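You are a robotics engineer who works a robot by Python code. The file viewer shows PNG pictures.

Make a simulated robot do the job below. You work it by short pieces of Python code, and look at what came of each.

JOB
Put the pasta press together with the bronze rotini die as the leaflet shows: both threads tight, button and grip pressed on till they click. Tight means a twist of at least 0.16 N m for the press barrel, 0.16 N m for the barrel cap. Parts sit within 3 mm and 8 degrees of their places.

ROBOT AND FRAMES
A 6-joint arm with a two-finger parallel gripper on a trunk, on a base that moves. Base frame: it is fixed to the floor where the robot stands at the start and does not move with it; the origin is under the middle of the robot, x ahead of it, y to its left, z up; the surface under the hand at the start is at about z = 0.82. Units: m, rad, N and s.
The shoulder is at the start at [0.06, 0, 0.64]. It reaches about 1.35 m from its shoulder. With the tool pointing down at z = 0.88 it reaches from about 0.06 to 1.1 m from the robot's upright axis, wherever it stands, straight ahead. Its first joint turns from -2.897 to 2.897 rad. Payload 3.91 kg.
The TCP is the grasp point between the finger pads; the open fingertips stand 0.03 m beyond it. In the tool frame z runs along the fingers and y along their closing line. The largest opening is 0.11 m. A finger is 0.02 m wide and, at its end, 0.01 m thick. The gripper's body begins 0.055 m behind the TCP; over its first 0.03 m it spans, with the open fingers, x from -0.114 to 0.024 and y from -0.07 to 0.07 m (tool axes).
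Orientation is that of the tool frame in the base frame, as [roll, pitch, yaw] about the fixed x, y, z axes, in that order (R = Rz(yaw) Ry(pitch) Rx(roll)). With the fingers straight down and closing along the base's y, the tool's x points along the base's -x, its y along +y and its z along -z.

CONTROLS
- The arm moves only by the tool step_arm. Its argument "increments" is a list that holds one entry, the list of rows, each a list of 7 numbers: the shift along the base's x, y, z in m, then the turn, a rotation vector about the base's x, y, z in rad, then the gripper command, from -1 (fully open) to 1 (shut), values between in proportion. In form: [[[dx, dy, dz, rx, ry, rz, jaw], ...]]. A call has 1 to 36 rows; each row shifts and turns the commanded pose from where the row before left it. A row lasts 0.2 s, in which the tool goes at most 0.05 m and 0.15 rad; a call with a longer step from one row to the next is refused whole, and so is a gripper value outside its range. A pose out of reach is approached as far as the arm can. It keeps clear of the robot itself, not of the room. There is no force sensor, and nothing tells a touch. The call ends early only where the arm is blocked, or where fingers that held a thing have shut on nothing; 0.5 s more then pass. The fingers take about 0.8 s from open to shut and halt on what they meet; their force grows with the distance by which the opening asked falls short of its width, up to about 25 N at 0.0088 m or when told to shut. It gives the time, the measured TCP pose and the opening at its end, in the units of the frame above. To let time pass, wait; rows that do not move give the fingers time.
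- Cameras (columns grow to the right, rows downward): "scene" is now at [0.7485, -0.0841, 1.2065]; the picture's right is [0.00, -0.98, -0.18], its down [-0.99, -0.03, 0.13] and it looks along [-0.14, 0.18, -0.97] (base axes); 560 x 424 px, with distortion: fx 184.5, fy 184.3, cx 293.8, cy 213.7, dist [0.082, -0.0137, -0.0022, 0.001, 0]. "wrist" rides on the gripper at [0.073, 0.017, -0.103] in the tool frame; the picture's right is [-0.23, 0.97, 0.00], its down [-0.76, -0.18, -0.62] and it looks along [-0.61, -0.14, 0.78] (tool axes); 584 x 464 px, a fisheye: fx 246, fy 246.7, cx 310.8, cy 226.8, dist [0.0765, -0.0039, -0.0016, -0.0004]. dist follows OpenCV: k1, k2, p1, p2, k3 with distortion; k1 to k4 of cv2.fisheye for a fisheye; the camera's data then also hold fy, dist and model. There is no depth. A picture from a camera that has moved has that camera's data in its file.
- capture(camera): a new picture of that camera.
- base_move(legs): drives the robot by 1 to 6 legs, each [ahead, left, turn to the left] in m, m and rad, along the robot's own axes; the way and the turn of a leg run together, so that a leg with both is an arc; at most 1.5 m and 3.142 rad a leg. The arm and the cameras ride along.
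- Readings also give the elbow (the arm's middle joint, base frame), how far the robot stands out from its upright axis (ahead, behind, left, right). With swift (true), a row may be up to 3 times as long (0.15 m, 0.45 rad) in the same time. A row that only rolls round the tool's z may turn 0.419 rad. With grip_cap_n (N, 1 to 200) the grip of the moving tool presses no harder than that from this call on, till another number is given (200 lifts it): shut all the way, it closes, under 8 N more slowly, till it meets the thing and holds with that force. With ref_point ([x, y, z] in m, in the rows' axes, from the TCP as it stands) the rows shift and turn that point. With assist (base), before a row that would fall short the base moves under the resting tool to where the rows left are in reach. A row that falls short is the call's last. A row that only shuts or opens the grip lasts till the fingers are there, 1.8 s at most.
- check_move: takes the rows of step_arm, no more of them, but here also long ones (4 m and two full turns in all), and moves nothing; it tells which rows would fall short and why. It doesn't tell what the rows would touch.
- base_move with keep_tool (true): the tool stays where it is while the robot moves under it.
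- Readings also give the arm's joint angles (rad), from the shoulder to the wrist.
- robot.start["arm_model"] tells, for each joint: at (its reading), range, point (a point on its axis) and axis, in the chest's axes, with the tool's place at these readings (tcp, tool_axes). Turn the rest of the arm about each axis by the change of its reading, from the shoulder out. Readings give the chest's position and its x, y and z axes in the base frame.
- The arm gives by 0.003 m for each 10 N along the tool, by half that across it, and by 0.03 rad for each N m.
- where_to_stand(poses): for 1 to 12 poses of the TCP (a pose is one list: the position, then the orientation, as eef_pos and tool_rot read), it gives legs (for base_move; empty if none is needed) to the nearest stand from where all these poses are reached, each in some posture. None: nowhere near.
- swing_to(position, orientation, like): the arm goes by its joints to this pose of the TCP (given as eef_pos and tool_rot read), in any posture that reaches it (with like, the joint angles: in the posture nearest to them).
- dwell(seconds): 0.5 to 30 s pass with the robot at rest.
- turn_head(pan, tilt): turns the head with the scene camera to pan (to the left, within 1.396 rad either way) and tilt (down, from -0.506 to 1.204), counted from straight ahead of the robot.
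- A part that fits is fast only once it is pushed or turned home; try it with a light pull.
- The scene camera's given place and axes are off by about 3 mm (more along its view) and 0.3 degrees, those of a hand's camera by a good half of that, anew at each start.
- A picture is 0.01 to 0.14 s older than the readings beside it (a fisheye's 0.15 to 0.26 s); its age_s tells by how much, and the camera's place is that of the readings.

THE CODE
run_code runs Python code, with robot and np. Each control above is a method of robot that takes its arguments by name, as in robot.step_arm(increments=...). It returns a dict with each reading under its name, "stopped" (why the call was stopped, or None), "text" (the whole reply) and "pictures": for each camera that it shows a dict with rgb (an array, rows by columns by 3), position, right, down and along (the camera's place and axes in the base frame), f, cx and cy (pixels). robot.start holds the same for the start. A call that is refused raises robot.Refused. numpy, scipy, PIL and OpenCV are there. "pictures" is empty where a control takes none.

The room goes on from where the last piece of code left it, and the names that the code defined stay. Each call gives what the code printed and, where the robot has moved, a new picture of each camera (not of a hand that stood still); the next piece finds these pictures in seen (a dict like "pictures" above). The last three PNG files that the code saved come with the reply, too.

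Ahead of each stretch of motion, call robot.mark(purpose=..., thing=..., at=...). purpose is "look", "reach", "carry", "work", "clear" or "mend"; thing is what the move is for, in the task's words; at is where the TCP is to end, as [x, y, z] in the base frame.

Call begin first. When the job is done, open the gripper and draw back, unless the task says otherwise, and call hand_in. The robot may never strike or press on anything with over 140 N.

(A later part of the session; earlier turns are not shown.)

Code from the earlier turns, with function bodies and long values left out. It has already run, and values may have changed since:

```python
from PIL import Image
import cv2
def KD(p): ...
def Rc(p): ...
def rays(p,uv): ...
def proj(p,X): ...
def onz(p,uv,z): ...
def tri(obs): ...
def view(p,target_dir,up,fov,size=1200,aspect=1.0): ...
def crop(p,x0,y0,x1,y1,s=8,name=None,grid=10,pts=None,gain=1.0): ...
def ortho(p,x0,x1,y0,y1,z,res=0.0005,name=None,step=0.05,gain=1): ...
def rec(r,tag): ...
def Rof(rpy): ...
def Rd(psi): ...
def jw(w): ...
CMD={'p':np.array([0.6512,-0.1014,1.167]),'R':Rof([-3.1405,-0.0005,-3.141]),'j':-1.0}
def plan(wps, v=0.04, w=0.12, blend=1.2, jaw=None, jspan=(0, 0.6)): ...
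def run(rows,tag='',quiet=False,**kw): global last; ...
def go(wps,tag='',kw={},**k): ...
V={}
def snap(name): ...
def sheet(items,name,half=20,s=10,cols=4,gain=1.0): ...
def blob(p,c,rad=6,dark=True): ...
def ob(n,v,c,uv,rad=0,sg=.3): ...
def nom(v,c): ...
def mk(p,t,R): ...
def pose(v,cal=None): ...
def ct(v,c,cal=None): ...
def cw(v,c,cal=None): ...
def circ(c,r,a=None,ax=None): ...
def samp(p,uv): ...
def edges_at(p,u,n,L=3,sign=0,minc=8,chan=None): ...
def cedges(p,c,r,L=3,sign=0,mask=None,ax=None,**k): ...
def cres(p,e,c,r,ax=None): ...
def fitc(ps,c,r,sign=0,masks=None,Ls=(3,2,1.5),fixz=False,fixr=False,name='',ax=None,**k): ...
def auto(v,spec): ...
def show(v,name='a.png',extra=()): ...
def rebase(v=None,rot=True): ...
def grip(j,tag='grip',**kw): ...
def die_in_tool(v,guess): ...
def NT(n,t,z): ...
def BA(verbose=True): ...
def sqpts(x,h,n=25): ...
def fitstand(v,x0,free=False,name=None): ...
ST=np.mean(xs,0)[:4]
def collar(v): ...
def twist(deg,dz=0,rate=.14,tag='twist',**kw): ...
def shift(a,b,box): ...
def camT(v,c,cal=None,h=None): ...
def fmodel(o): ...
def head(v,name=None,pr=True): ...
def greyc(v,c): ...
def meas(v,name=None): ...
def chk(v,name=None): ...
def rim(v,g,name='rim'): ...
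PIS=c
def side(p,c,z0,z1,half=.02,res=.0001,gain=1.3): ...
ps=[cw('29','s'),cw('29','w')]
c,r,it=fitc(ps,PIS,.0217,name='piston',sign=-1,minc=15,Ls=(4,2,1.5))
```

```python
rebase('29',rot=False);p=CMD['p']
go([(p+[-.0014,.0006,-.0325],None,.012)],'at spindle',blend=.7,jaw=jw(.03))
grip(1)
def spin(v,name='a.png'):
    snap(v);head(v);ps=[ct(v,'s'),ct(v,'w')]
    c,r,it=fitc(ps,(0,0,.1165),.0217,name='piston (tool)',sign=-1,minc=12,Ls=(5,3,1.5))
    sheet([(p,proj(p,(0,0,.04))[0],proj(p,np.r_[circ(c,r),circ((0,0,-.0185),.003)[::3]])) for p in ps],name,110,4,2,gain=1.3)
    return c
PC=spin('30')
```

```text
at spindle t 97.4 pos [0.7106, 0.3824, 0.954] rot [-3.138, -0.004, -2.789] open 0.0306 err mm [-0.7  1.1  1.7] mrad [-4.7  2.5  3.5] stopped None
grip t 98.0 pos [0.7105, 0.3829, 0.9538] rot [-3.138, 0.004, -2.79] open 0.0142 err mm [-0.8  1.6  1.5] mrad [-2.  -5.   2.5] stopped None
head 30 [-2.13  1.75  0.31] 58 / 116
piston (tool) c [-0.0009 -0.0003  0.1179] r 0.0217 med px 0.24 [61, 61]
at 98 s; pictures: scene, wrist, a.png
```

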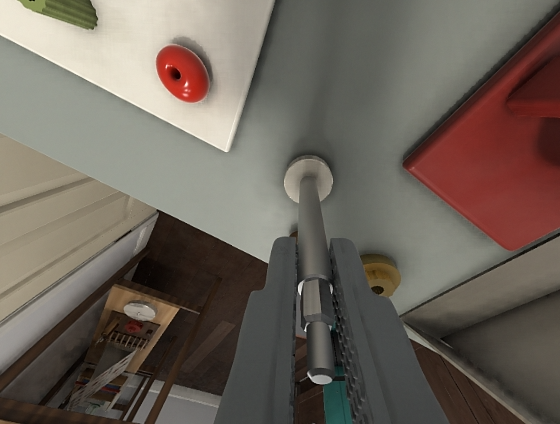

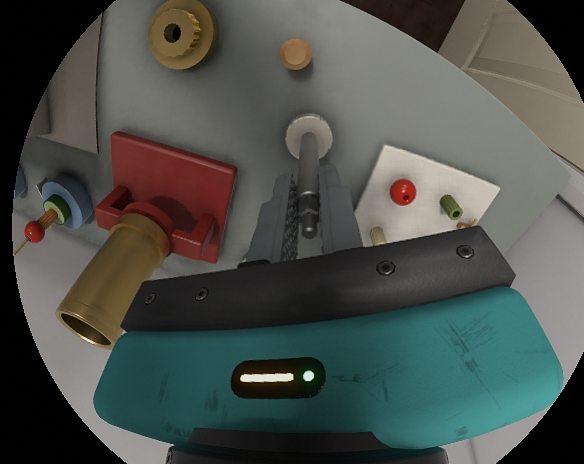

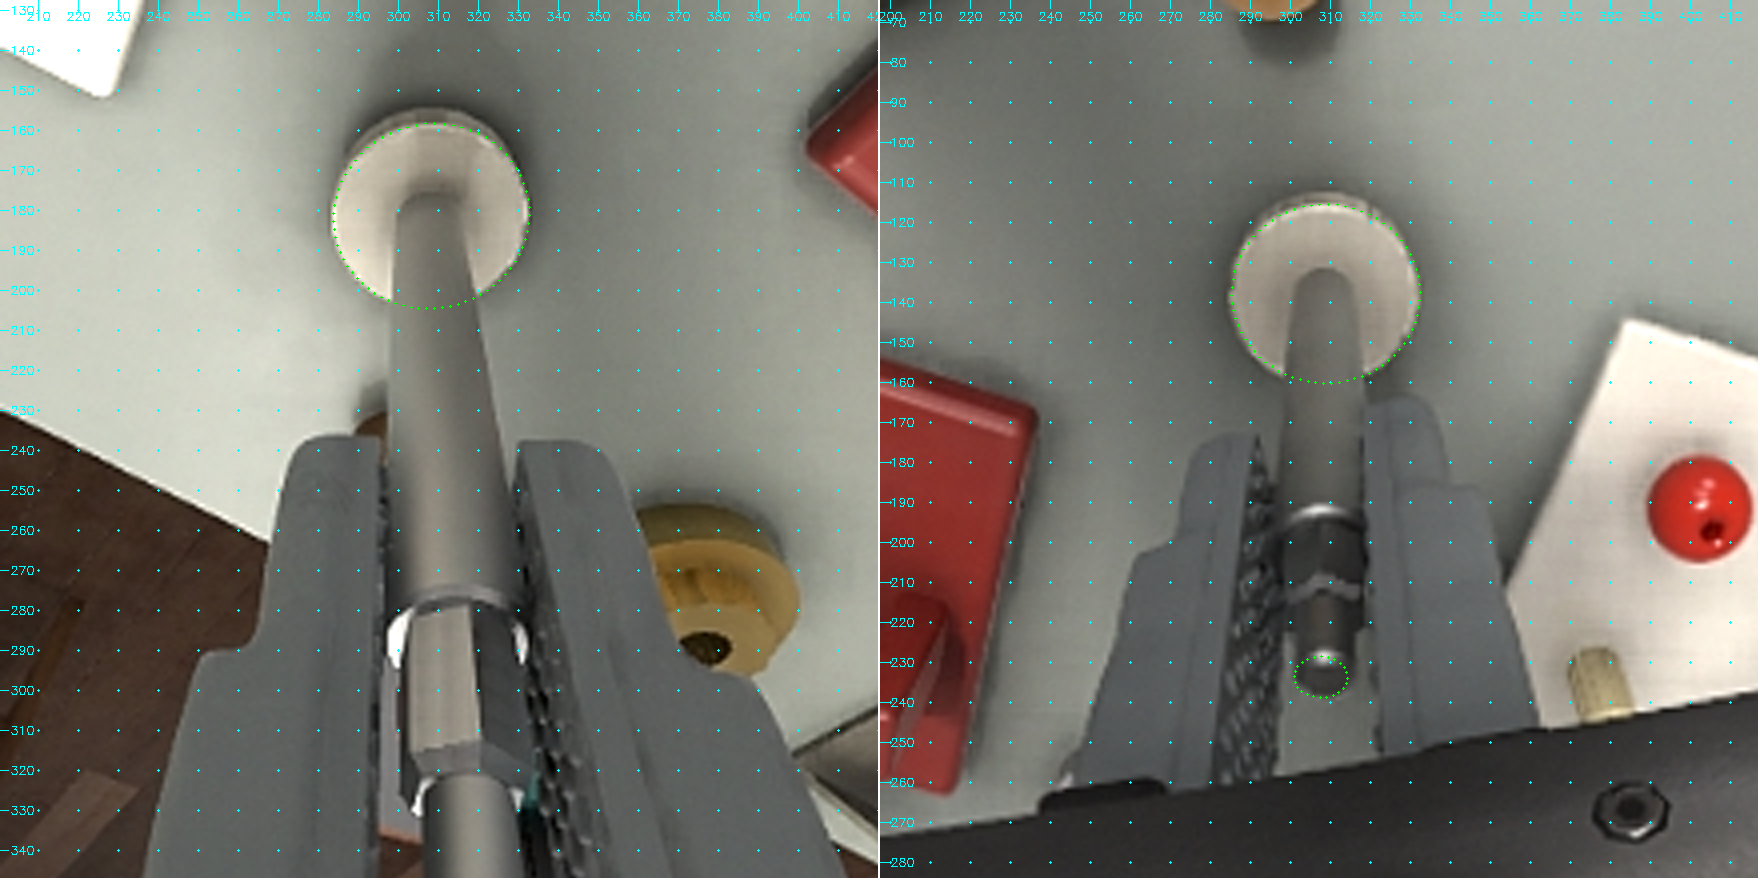

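```python
rebase()
robot.mark(purpose='carry',thing='plunger spindle',at=[0.8048,0.2213,1.044])
go([((.716,.374,1.13),Rd(190)),((.745,.32,1.162),Rd(182)),((.8045,.2213,1.162),Rd(170),.03),((.8045,.2213,1.146),Rd(170),.012)],'over barrel',blend=1)
PC=spin('31')
ps=[cw('31','s'),cw('31','w')];p,R=pose('31')
x=fitstand('31',ST)
c,r,it=fitc(ps,(x[0],x[1],1.0016),.027,name='barrel outer',sign=-1,chan=(.5,.5,-1),minc=3,Ls=(4,2,1.5),masks=[lambda x,y:(y<196),lambda x,y:y<152])
pb=p+R.apply(PC+[0,0,.015]);print('piston bottom',pb,c-pb)
sheet(it,'b.png',45,9,2,gain=1.2)
```

```text
over barrel t 101.2 pos [0.8046, 0.2196, 1.1456] rot [3.136, 0.001, 2.97] open 0.0142 err mm [ 0.1 -1.7 -0.4] mrad [ 5.3 -1.9  2.9] stopped None
head 31 [-0.4   2.56  0.48] 61 / 116
piston (tool) c [-0.0011 -0.0002  0.1225] r 0.0230 med px 0.53 [58, 63]
stand 31 [0.8037 0.2217 0.836 ] yaw -15.01 [0.0738 0.0741] med 0.27 [array([25,  6, 25, 25]), array([ 9, 25, 25, 25])]
barrel outer c [0.804  0.2218 1.0025] r 0.0274 med px 0.21 [47, 46]
piston bottom [0.8059 0.22   1.0081] [-0.0019  0.0018 -0.0056]
at 101 s; pictures: scene, wrist, a.png, b.png
```

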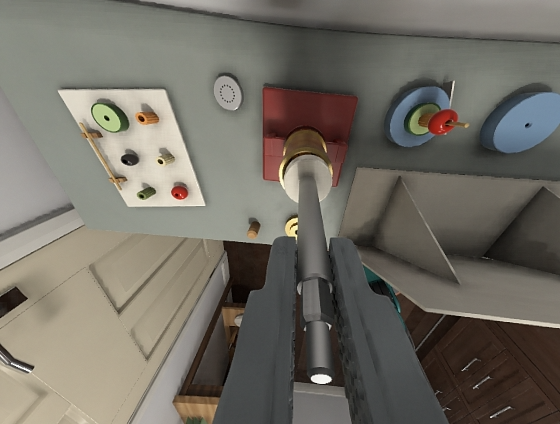

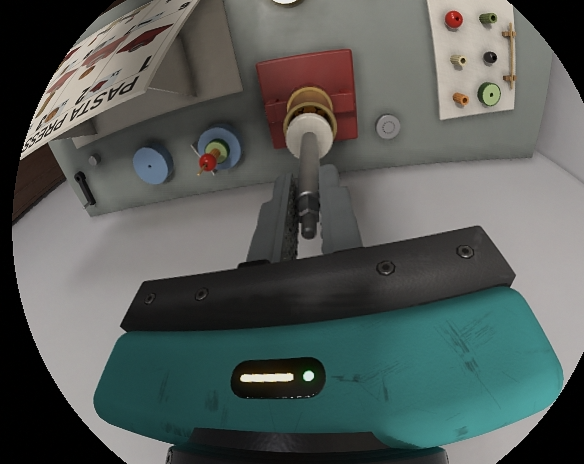

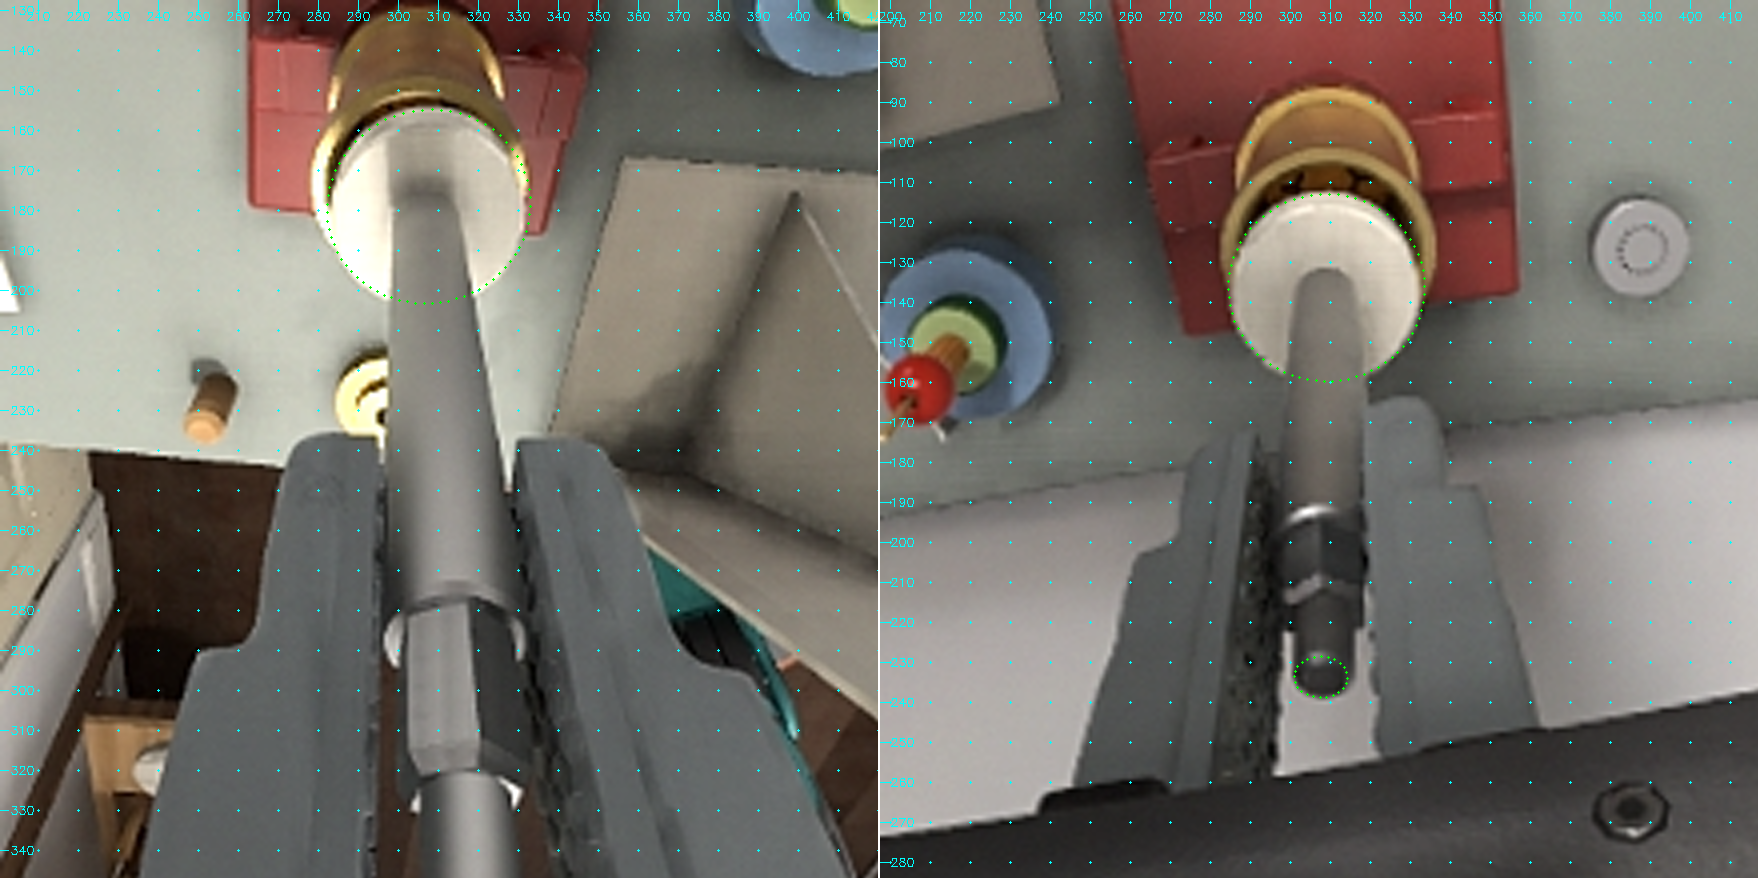

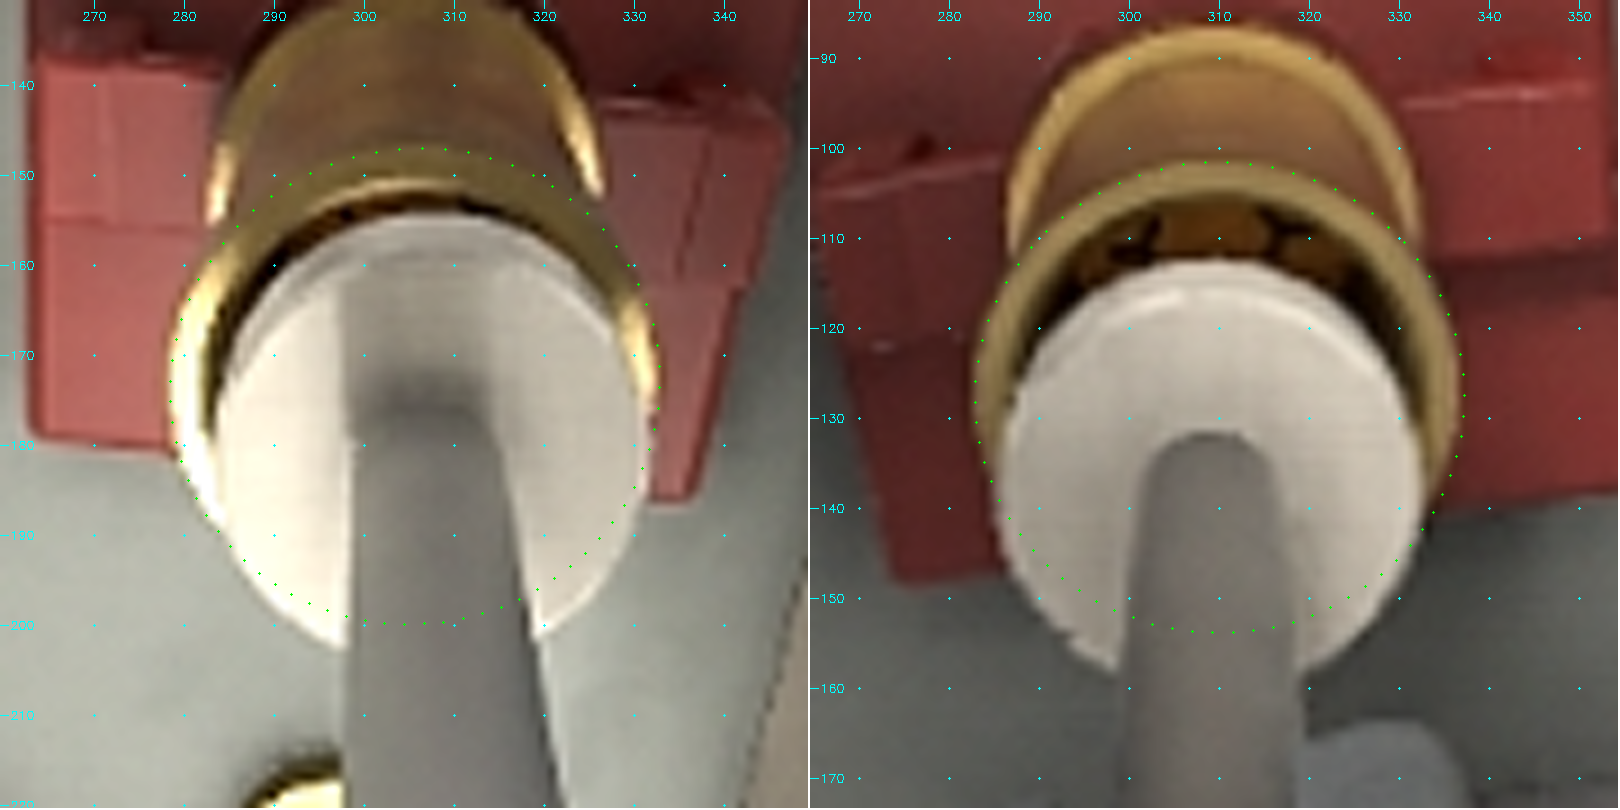

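```python
PC=np.array([-.001,-.00025,.118])
rebase('31',rot=False);p=CMD['p']
go([(p+[-.0018,.0018,-.0075],None,.005)],'at rim',blend=.6)
snap('32');head('32');ps=[cw('32','s'),cw('32','w')];p,R=pose('32')
c,r,it=fitc(ps,c,.027,name='barrel outer',sign=-1,chan=(.5,.5,-1),minc=3,Ls=(4,2,1.5),masks=[lambda x,y:(y<198),lambda x,y:y<154])
pb=p+R.apply(PC+[0,0,.015]);print('piston bottom',pb,c-pb)
sheet(it,'b.png',45,9,2,gain=1.2)
```

```text
at rim t 102.1 pos [0.8037, 0.2208, 1.1383] rot [3.138, 0.0, 2.97] open 0.0142 err mm [ 0.9 -0.6  0.2] mrad [ 3.5 -0.6  2.9] stopped None
head 32 [-0.21  2.63  0.48] 59 / 116
barrel outer c [0.8037 0.2213 1.002 ] r 0.0273 med px 0.19 [47, 49]
piston bottom [0.8047 0.2209 1.0053] [-0.001   0.0005 -0.0033]
at 102 s; pictures: scene, wrist, b.png
```

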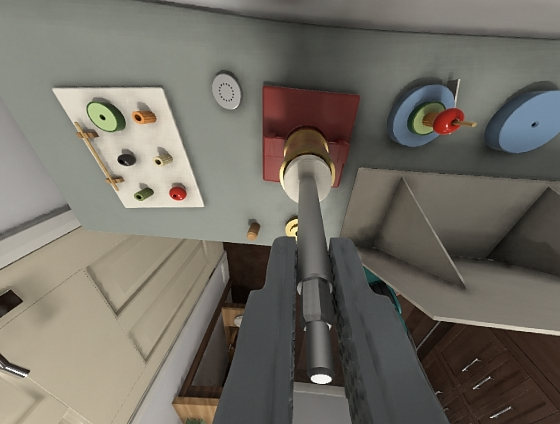

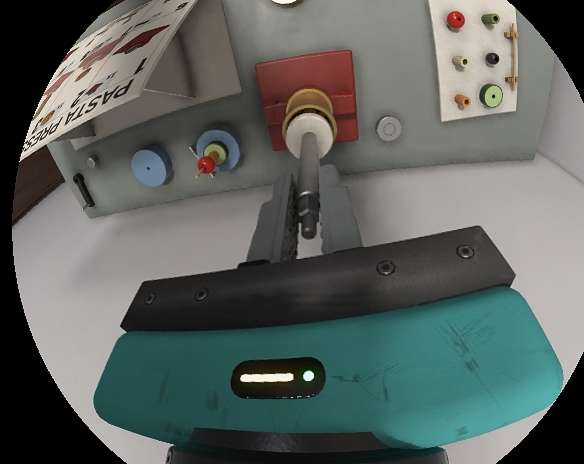

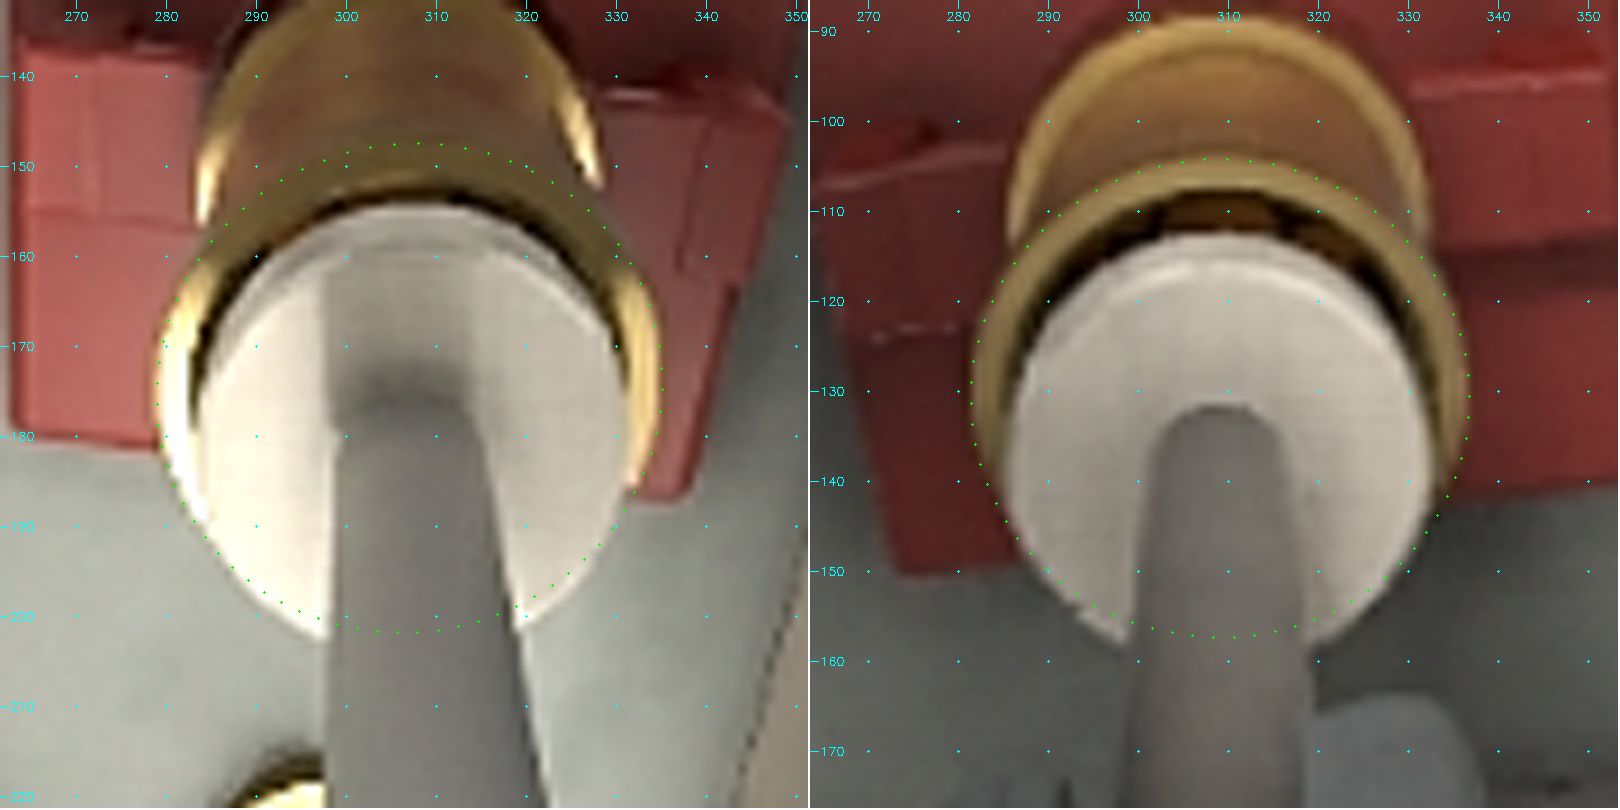

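```python
rebase('32',rot=False);p=CMD['p'].copy()
go([(p+[-.001,.0004,-.002],None,.002),(p+[-.001,.0004,-.012],None,.005)],'enter',blend=.5)
if last['dp'][2]<.003:
    go([((p[0]-.0004,p[1]+.0004,1.052),None,.016),((p[0]-.0004,p[1]+.0004,1.0432),None,.004)],'plunger down',blend=.7)
snap('33');head('33');x=fitstand('33',ST);p,R=pose('33');print('piston bottom',p+R.apply(PC+[0,0,.015])-[0,0,x[2]-.836])
```

```text
enter t 103.6 pos [0.8018, 0.2222, 1.1261] rot [3.138, 0.001, 2.97] open 0.0142 err mm [-0.9  1.  -0.2] mrad [ 3.4 -1.6  2.9] stopped None
plunger down t 105.8 pos [0.8042, 0.2224, 1.0441] rot [3.138, 0.0, 2.97] open 0.0142 err mm [0.9 1.2 0.9] mrad [ 3.5 -0.6  2.9] stopped None
head 33 [-1.43  3.26  0.21] 58 / 116
stand 33 [0.805  0.222  0.8366] yaw -14.97 [0.0738 0.0741] med 0.28 [array([25,  4, 25, 13]), array([ 5, 25, 25, 22])]
piston bottom [0.8052 0.2225 0.9105]
at 106 s; pictures: scene, wrist
```

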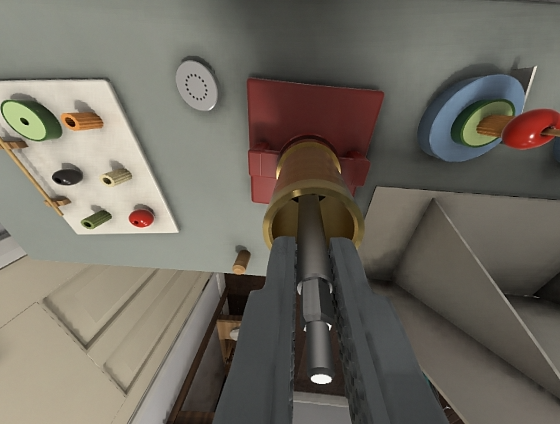

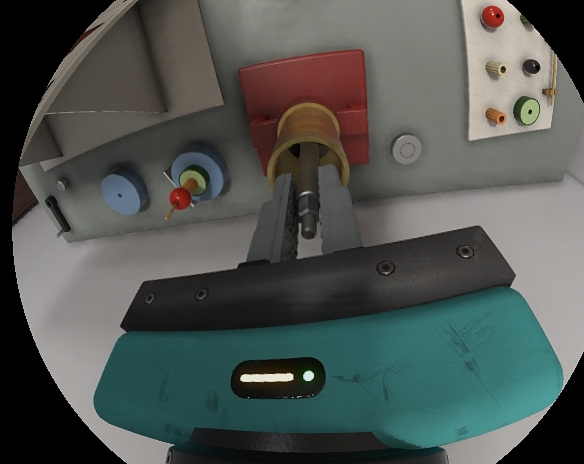

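```python
robot.mark(purpose='clear',thing='plunger spindle',at=[0.804,0.222,1.11])
grip(jw(.03),'release')
rebase()
go([((.8035,.2224,1.11),Rd(168),.03)],'up',jaw=jw(.06),jspan=(0,1),blend=.9)
snap('34');head('34');x=fitstand('34',ST)
Image.fromarray(np.hstack([side(cw('34',c),x,1.01,1.075) for c in 'sw'])).save('a.png')
it=[]
ps=[cw('4','s'),cw('4','w'),cw('13','s'),cw('29','w'),cw('1','s')]
c,r,i=fitc(ps[:2]+ps[4:],(.6233,.2617,.835),.030,name='cap disc',sign=-1,minc=8,Ls=(4,3,2));it+=i
c2,r2,i=fitc(ps[:2]+ps[4:],(.6233,.2617,.847),.008,name='cap hole',sign=1,minc=8);it+=i
sheet(it,'b.png',50,6,3)
```

```text
release t 106.3 pos [0.8041, 0.2226, 1.0436] rot [3.138, 0.0, 2.97] open 0.0304 err mm [0.8 1.4 0.4] mrad [ 3.5 -0.6  2.9] stopped None
up t 107.8 pos [0.8033, 0.2222, 1.1078] rot [3.142, -0.001, 2.935] open 0.0602 err mm [-0.2 -0.2 -2.2] mrad [-0.2  1.1  2.8] stopped None
head 34 [0.86 2.87 0.27] 88 / 116
stand 34 [0.8052 0.2209 0.8372] yaw -15.09 [0.0738 0.0741] med 0.20 [array([25,  4, 25, 22]), array([ 8, 25, 25, 25])]
cap disc c [0.623  0.2616 0.8348] r 0.0315 med px 0.29 [59, 60, 72]
cap hole c [0.623  0.2615 0.8468] r 0.0078 med px 0.20 [72, 72, 72]
at 108 s; pictures: scene, wrist, a.png, b.png
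```

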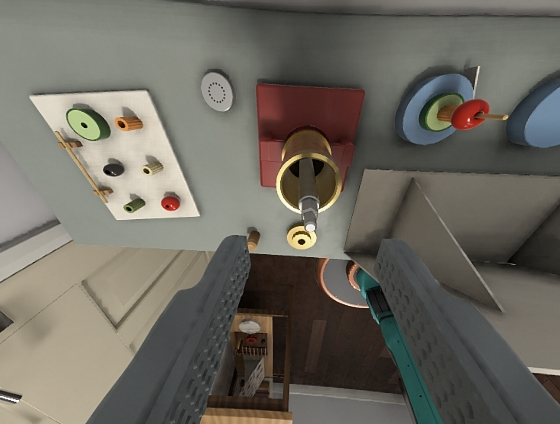

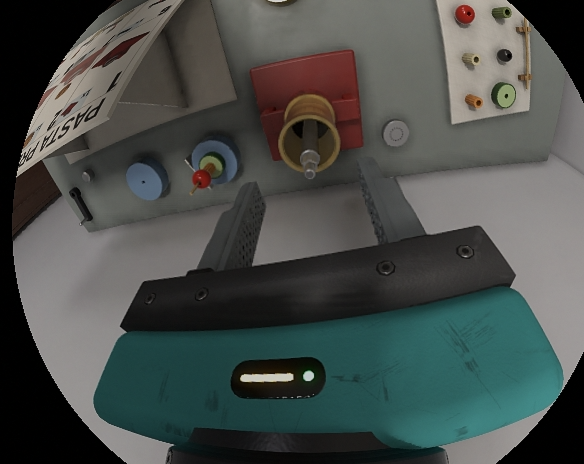

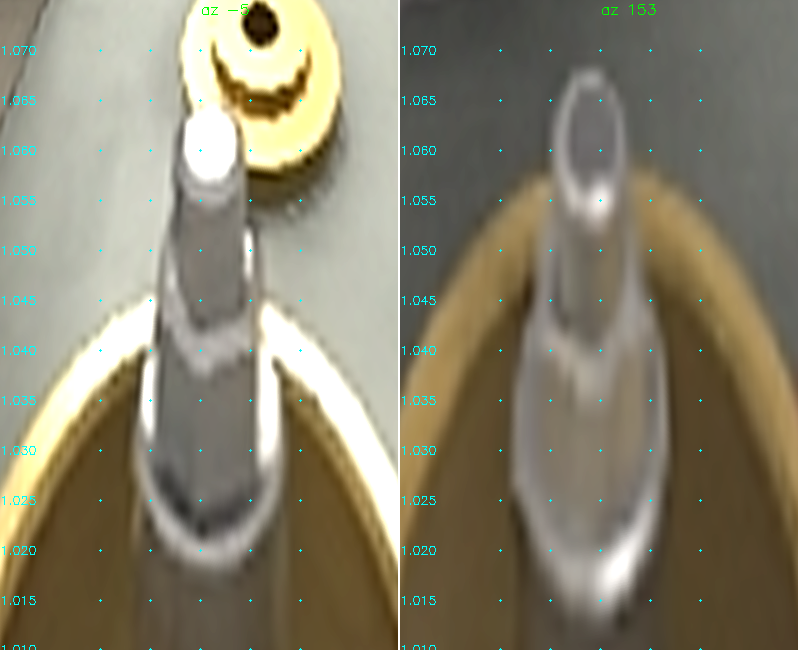

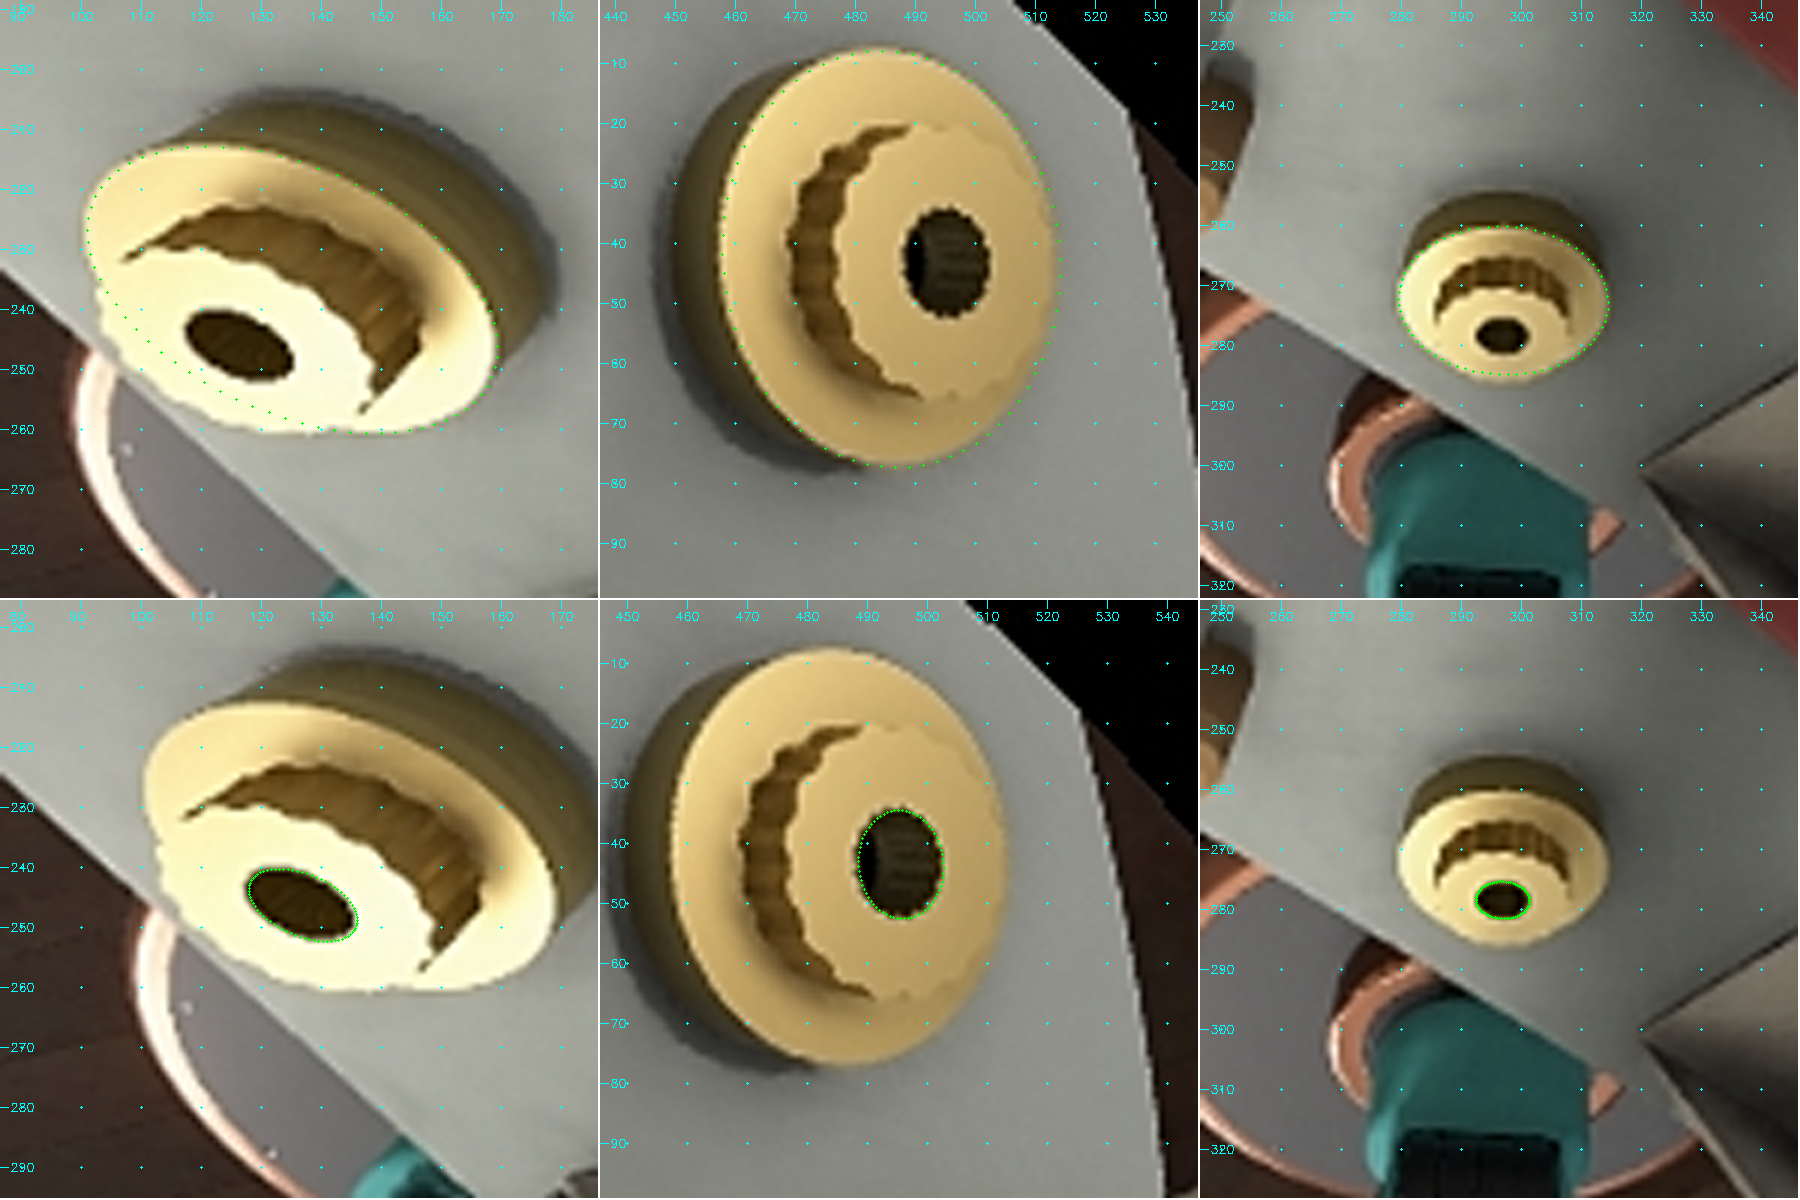

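```python
rebase()
rows=plan([((.632,.262,1.10),Rd(165)),((.623,.2616,1.0),Rd(165)),((.623,.2616,.88),Rd(165),.03)],jaw=jw(.082),blend=1.1)
print(robot.check_move(increments=[rows])['text'])
robot.mark(purpose='reach',thing='barrel cap',at=[0.623,0.2616,0.854])
run(rows,'over cap')
snap('35');head('35');ps=[cw('35','s'),cw('35','w')];p,R=pose('35')
c,r,it=fitc(ps,(.623,.2616,.8468),.0078,name='cap hole',sign=1,minc=8,Ls=(6,3,2))
c2,r,i=fitc(ps,c-[0,0,.012],.0315,name='cap disc',sign=-1,minc=5,Ls=(3,2));it+=i
print(c-p);sheet(it,'a.png',65,6,2)
```

```text
every row is in reach
over cap t 111.2 pos [0.6223, 0.2611, 0.8805] rot [3.141, 0.002, 2.878] open 0.0811 err mm [-0.7 -0.5  0.5] mrad [ 0.1 -2.1 -1.8] stopped None
head 35 [0.58 3.   0.21] 87 / 116
cap hole c [0.6235 0.2616 0.8466] r 0.0079 med px 0.20 [72, 72]
cap disc c [0.6235 0.2615 0.8348] r 0.0310 med px 0.19 [64, 71]
[ 0.0012  0.0005 -0.0339]
at 111 s; pictures: scene, wrist, a.png
```

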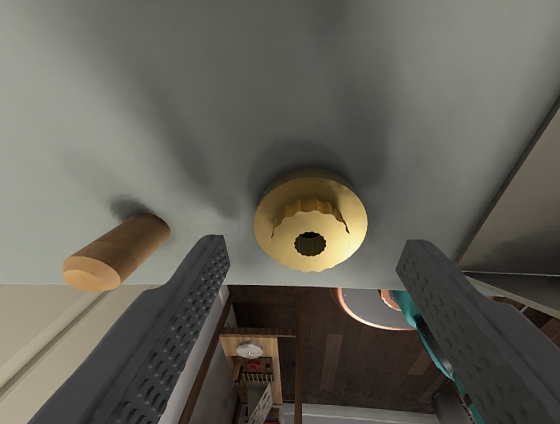

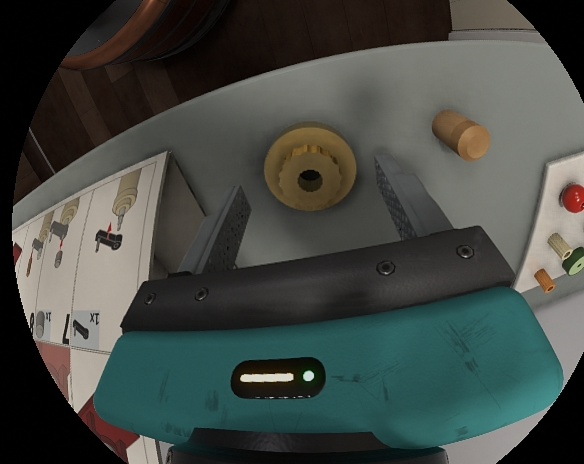

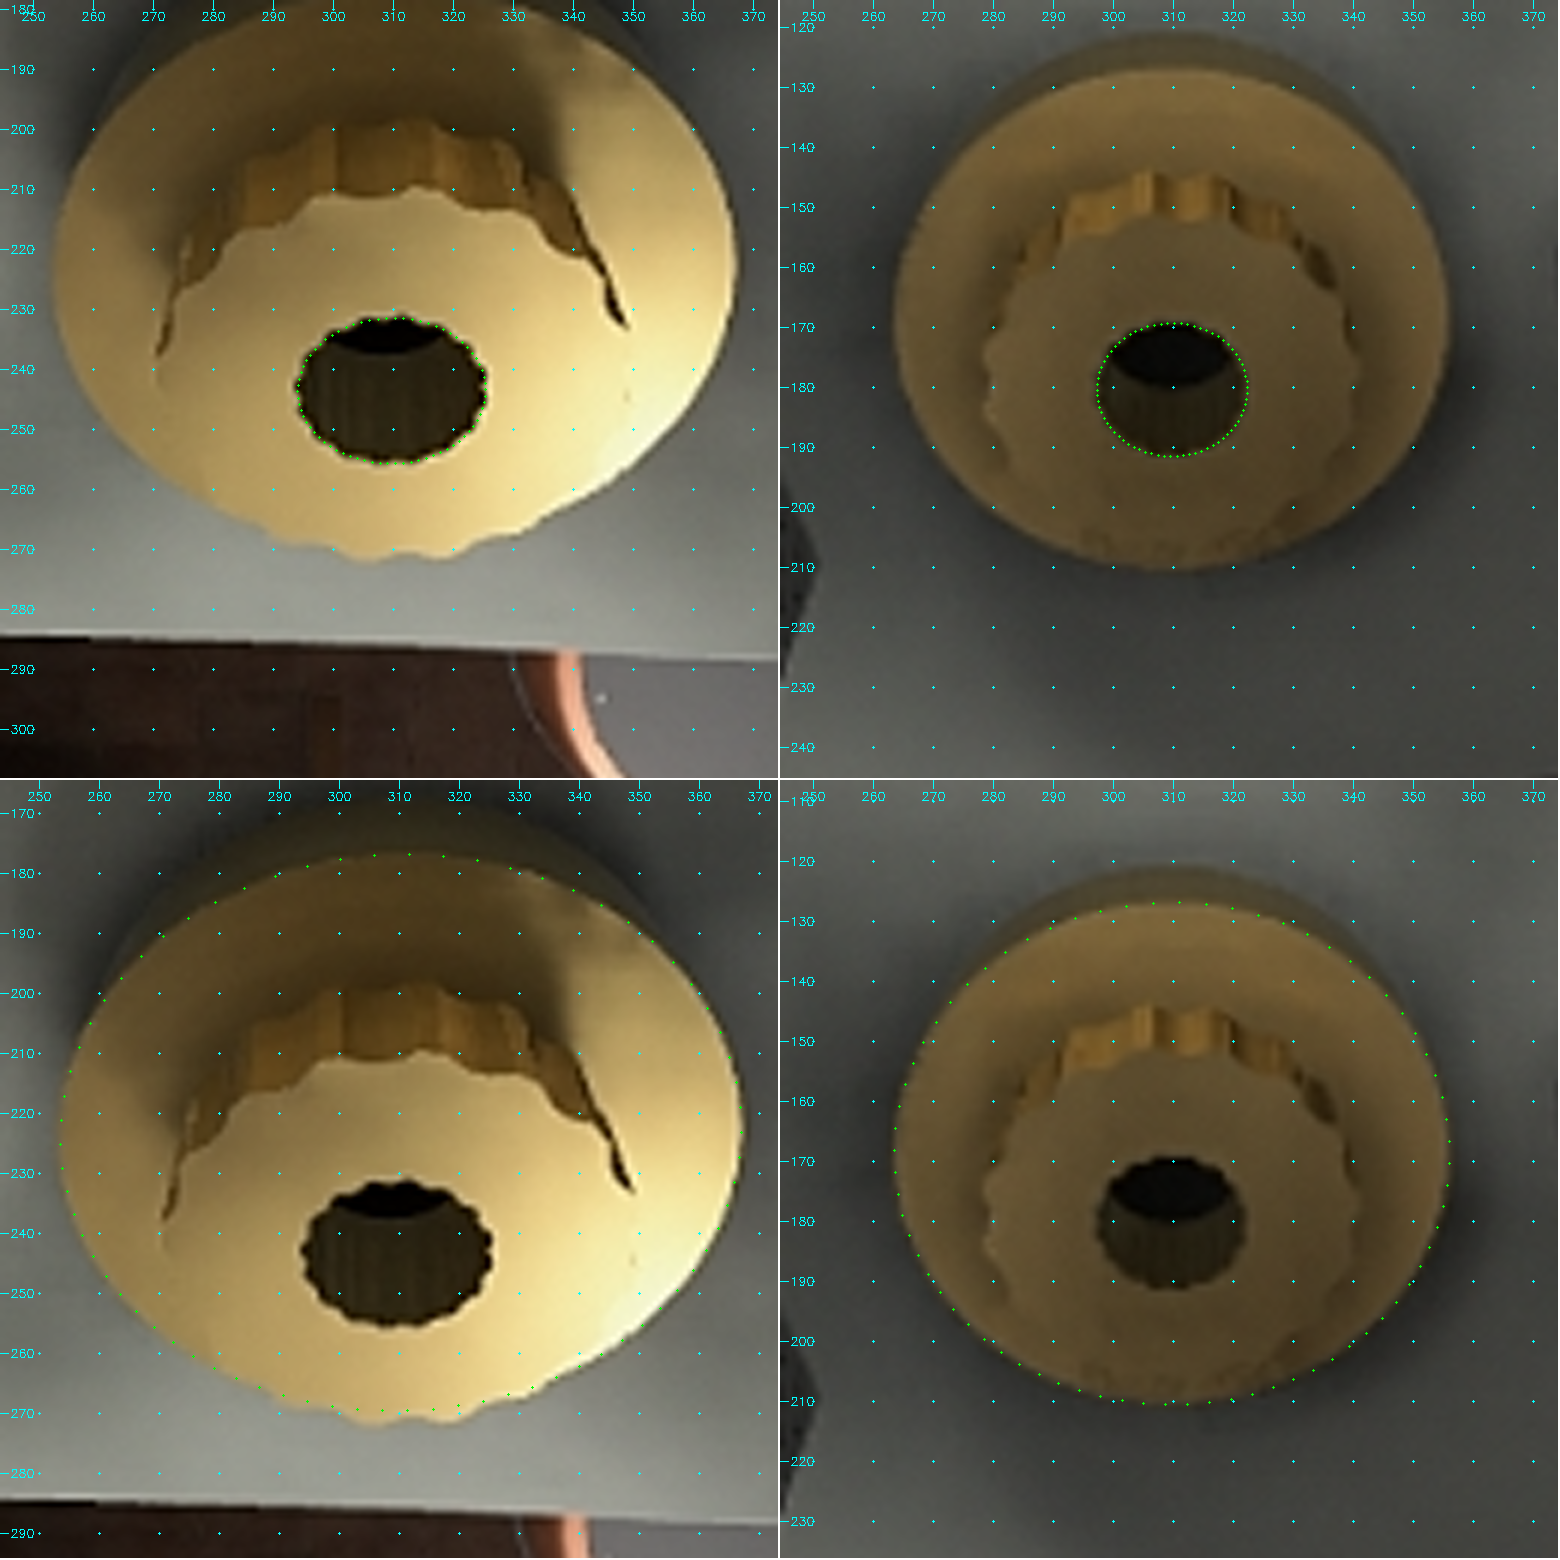

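```python
rebase('35',rot=False);p=CMD['p']
go([(p+[.0012,.0005,-.027],None,.012)],'at cap',blend=.7,jaw=jw(.076))
grip(1)
def capt(v,name=None,g=None):
    ps=[ct(v,'s'),ct(v,'w')];best=None
    for z in np.arange(.012,.026,.001):
      for xx in (-.001,0,.001):
        c=np.array([xx,0,z]);sc=sum(np.abs(samp(p,proj(p,circ(c,.0302)))-samp(p,proj(p,circ(c,.0318)))).mean(1).clip(0,25).mean() for p in ps)
        if best is None or sc>best[0]:best=(sc,c)
    c,r,it=fitc(ps,best[1],.031,name='cap disc (tool)',minc=4,Ls=(3,2,1.5))
    if name:sheet(it,name,85,5,2)
    return c
snap('36');head('36');CT=capt('36')
if .058<last['opening']<.066 and np.abs(CT[:2]).max()<.002:
    rebase()
    rows=plan([((.626,.262,.99),Rd(167)),((.68,.262,1.12),Rd(255)),((.8045,.2217,1.125),Rd(358)),((.8045,.2217,1.106),Rd(360),.012)],w=.14,blend=1)
    print(len(rows),robot.check_move(increments=[rows[:36]])['text'])
    robot.mark(purpose='carry',thing='barrel cap',at=[0.8045,0.2217,1.031])
    run(rows,'cap over spindle')
    snap('37');head('37');CT=capt('37','a.png');x=fitstand('37',ST);p,R=pose('37');print(p+R.apply(CT))
```

```text
at cap t 112.5 pos [0.6211, 0.2602, 0.8546] rot [3.141, 0.0, 2.878] open 0.0762 err mm [-2.4 -1.4  1.1] mrad [ 0.6 -0.2 -1.8] stopped None
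grip t 113.4 pos [0.6213, 0.2602, 0.8546] rot [3.141, 0.0, 2.878] open 0.0621 err mm [-2.2 -1.4  1.1] mrad [ 0.6 -0.2 -1.8] stopped None
head 36 [0.73 3.69 0.04] 81 / 116
cap disc (tool) c [-0.0001  0.0001  0.0184] r 0.0310 med px 0.19 [51, 70]
31 every row is in reach
cap over spindle t 120.0 pos [0.8059, 0.225, 1.106] rot [3.138, -0.003, -0.005] open 0.0621 err mm [ 1.4  3.3 -0. ] mrad [-3.6 -3.  -5. ] stopped None
head 37 [ 7.48 -1.06 -0.45] 85 / 116
cap disc (tool) c [-0.0001  0.      0.0183] r 0.0309 med px 0.23 [52, 67]
stand 37 [0.8031 0.2235 0.8357] yaw -15.12 [0.0738 0.0741] med 0.53 [array([ 6, 25, 15, 25]), array([25,  1, 25, 25])]
[0.8059 0.2249 1.0877]
at 120 s; pictures: scene, wrist, a.png
```

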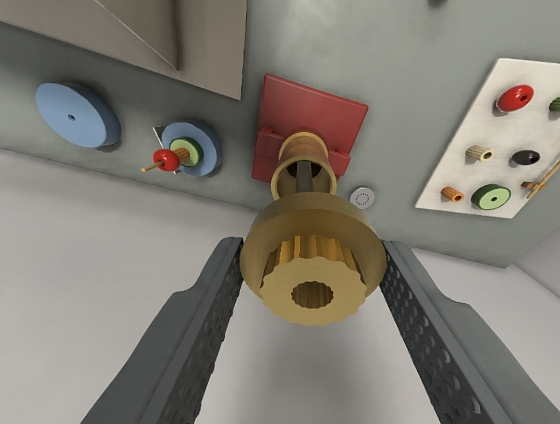

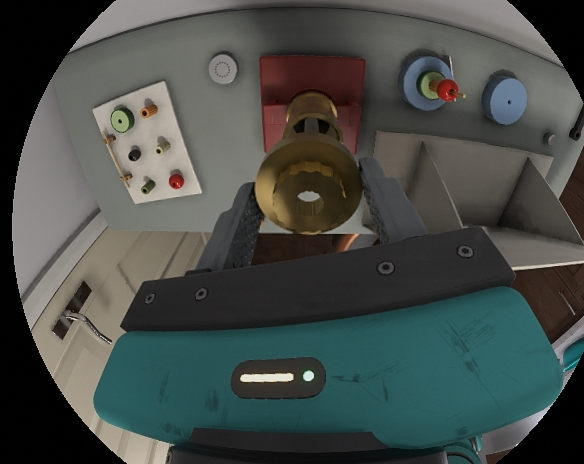

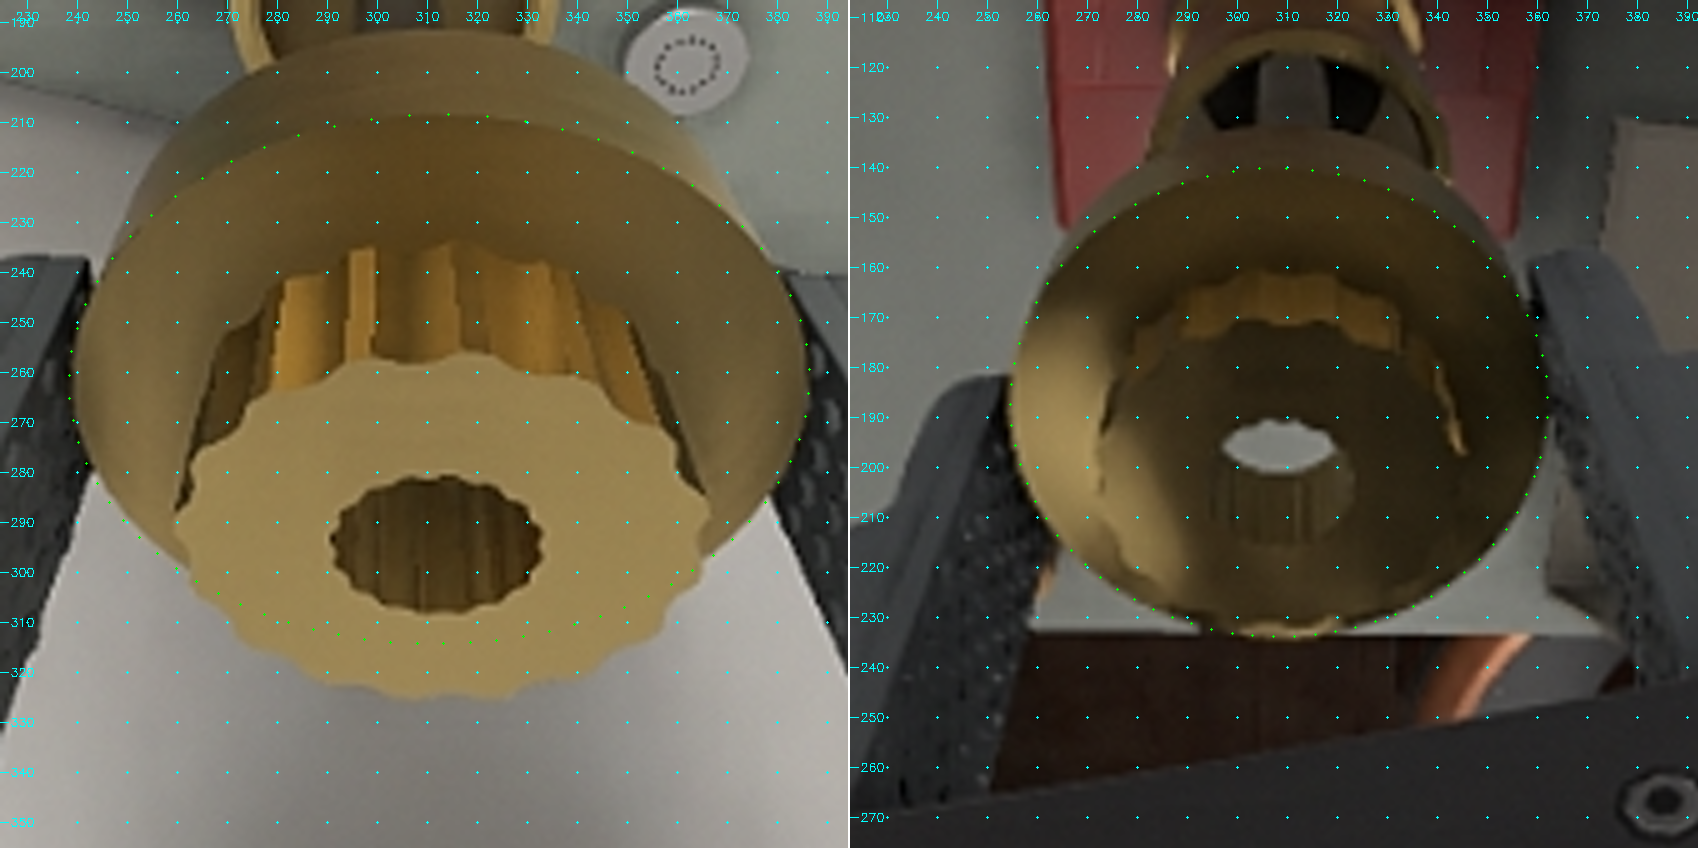

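```python
ps=[cw('34','s'),cw('34','w')]
b34,r,_=fitc(ps,(.805,.221,1.0016),.027,name='barrel outer34',sign=-1,chan=(.5,.5,-1),minc=3,Ls=(4,2,1.5))
tp=tri([(ps[0],blob(ps[0],(310.3,228),7,False)),(ps[1],(309.7,174.7))]);print('tip',tp,tp[0]-b34)
ps=[cw('37','s'),cw('37','w')]
c,r,it=fitc(ps,(x[0],x[1],1.0016),.027,name='barrel outer',sign=-1,chan=(.5,.5,-1),minc=2,Ls=(4,2,1.5),masks=[lambda x,y:(y<192),lambda x,y:y<138])
c2,r,i=fitc(ps,c-[0,0,.0015],.0225,name='barrel inner',sign=1,minc=4,Ls=(3,2,1.5),masks=[lambda x,y:(y<190),lambda x,y:y<134])
sheet(it+i+[(V['34']['w'],(310,170),[(309.7,174.7)])],'a.png',40,7,3,gain=1.4)
print(c-(p+R.apply(CT)))
```

```text
barrel outer34 c [0.8056 0.221  1.0022] r 0.0272 med px 0.10 [62, 69]
tip (array([0.8059, 0.2218, 1.0619]), [array([-0.1, -0. ]), array([-0.,  0.])]) [0.0003 0.0009 0.0597]
barrel outer c [0.8044 0.2225 1.0005] r 0.0271 med px 0.21 [39, 29]
barrel inner c [0.8042 0.2227 1.0001] r 0.0236 med px 0.26 [38, 24]
[-0.0015 -0.0024 -0.0872]
at 120 s; pictures: a.png
```

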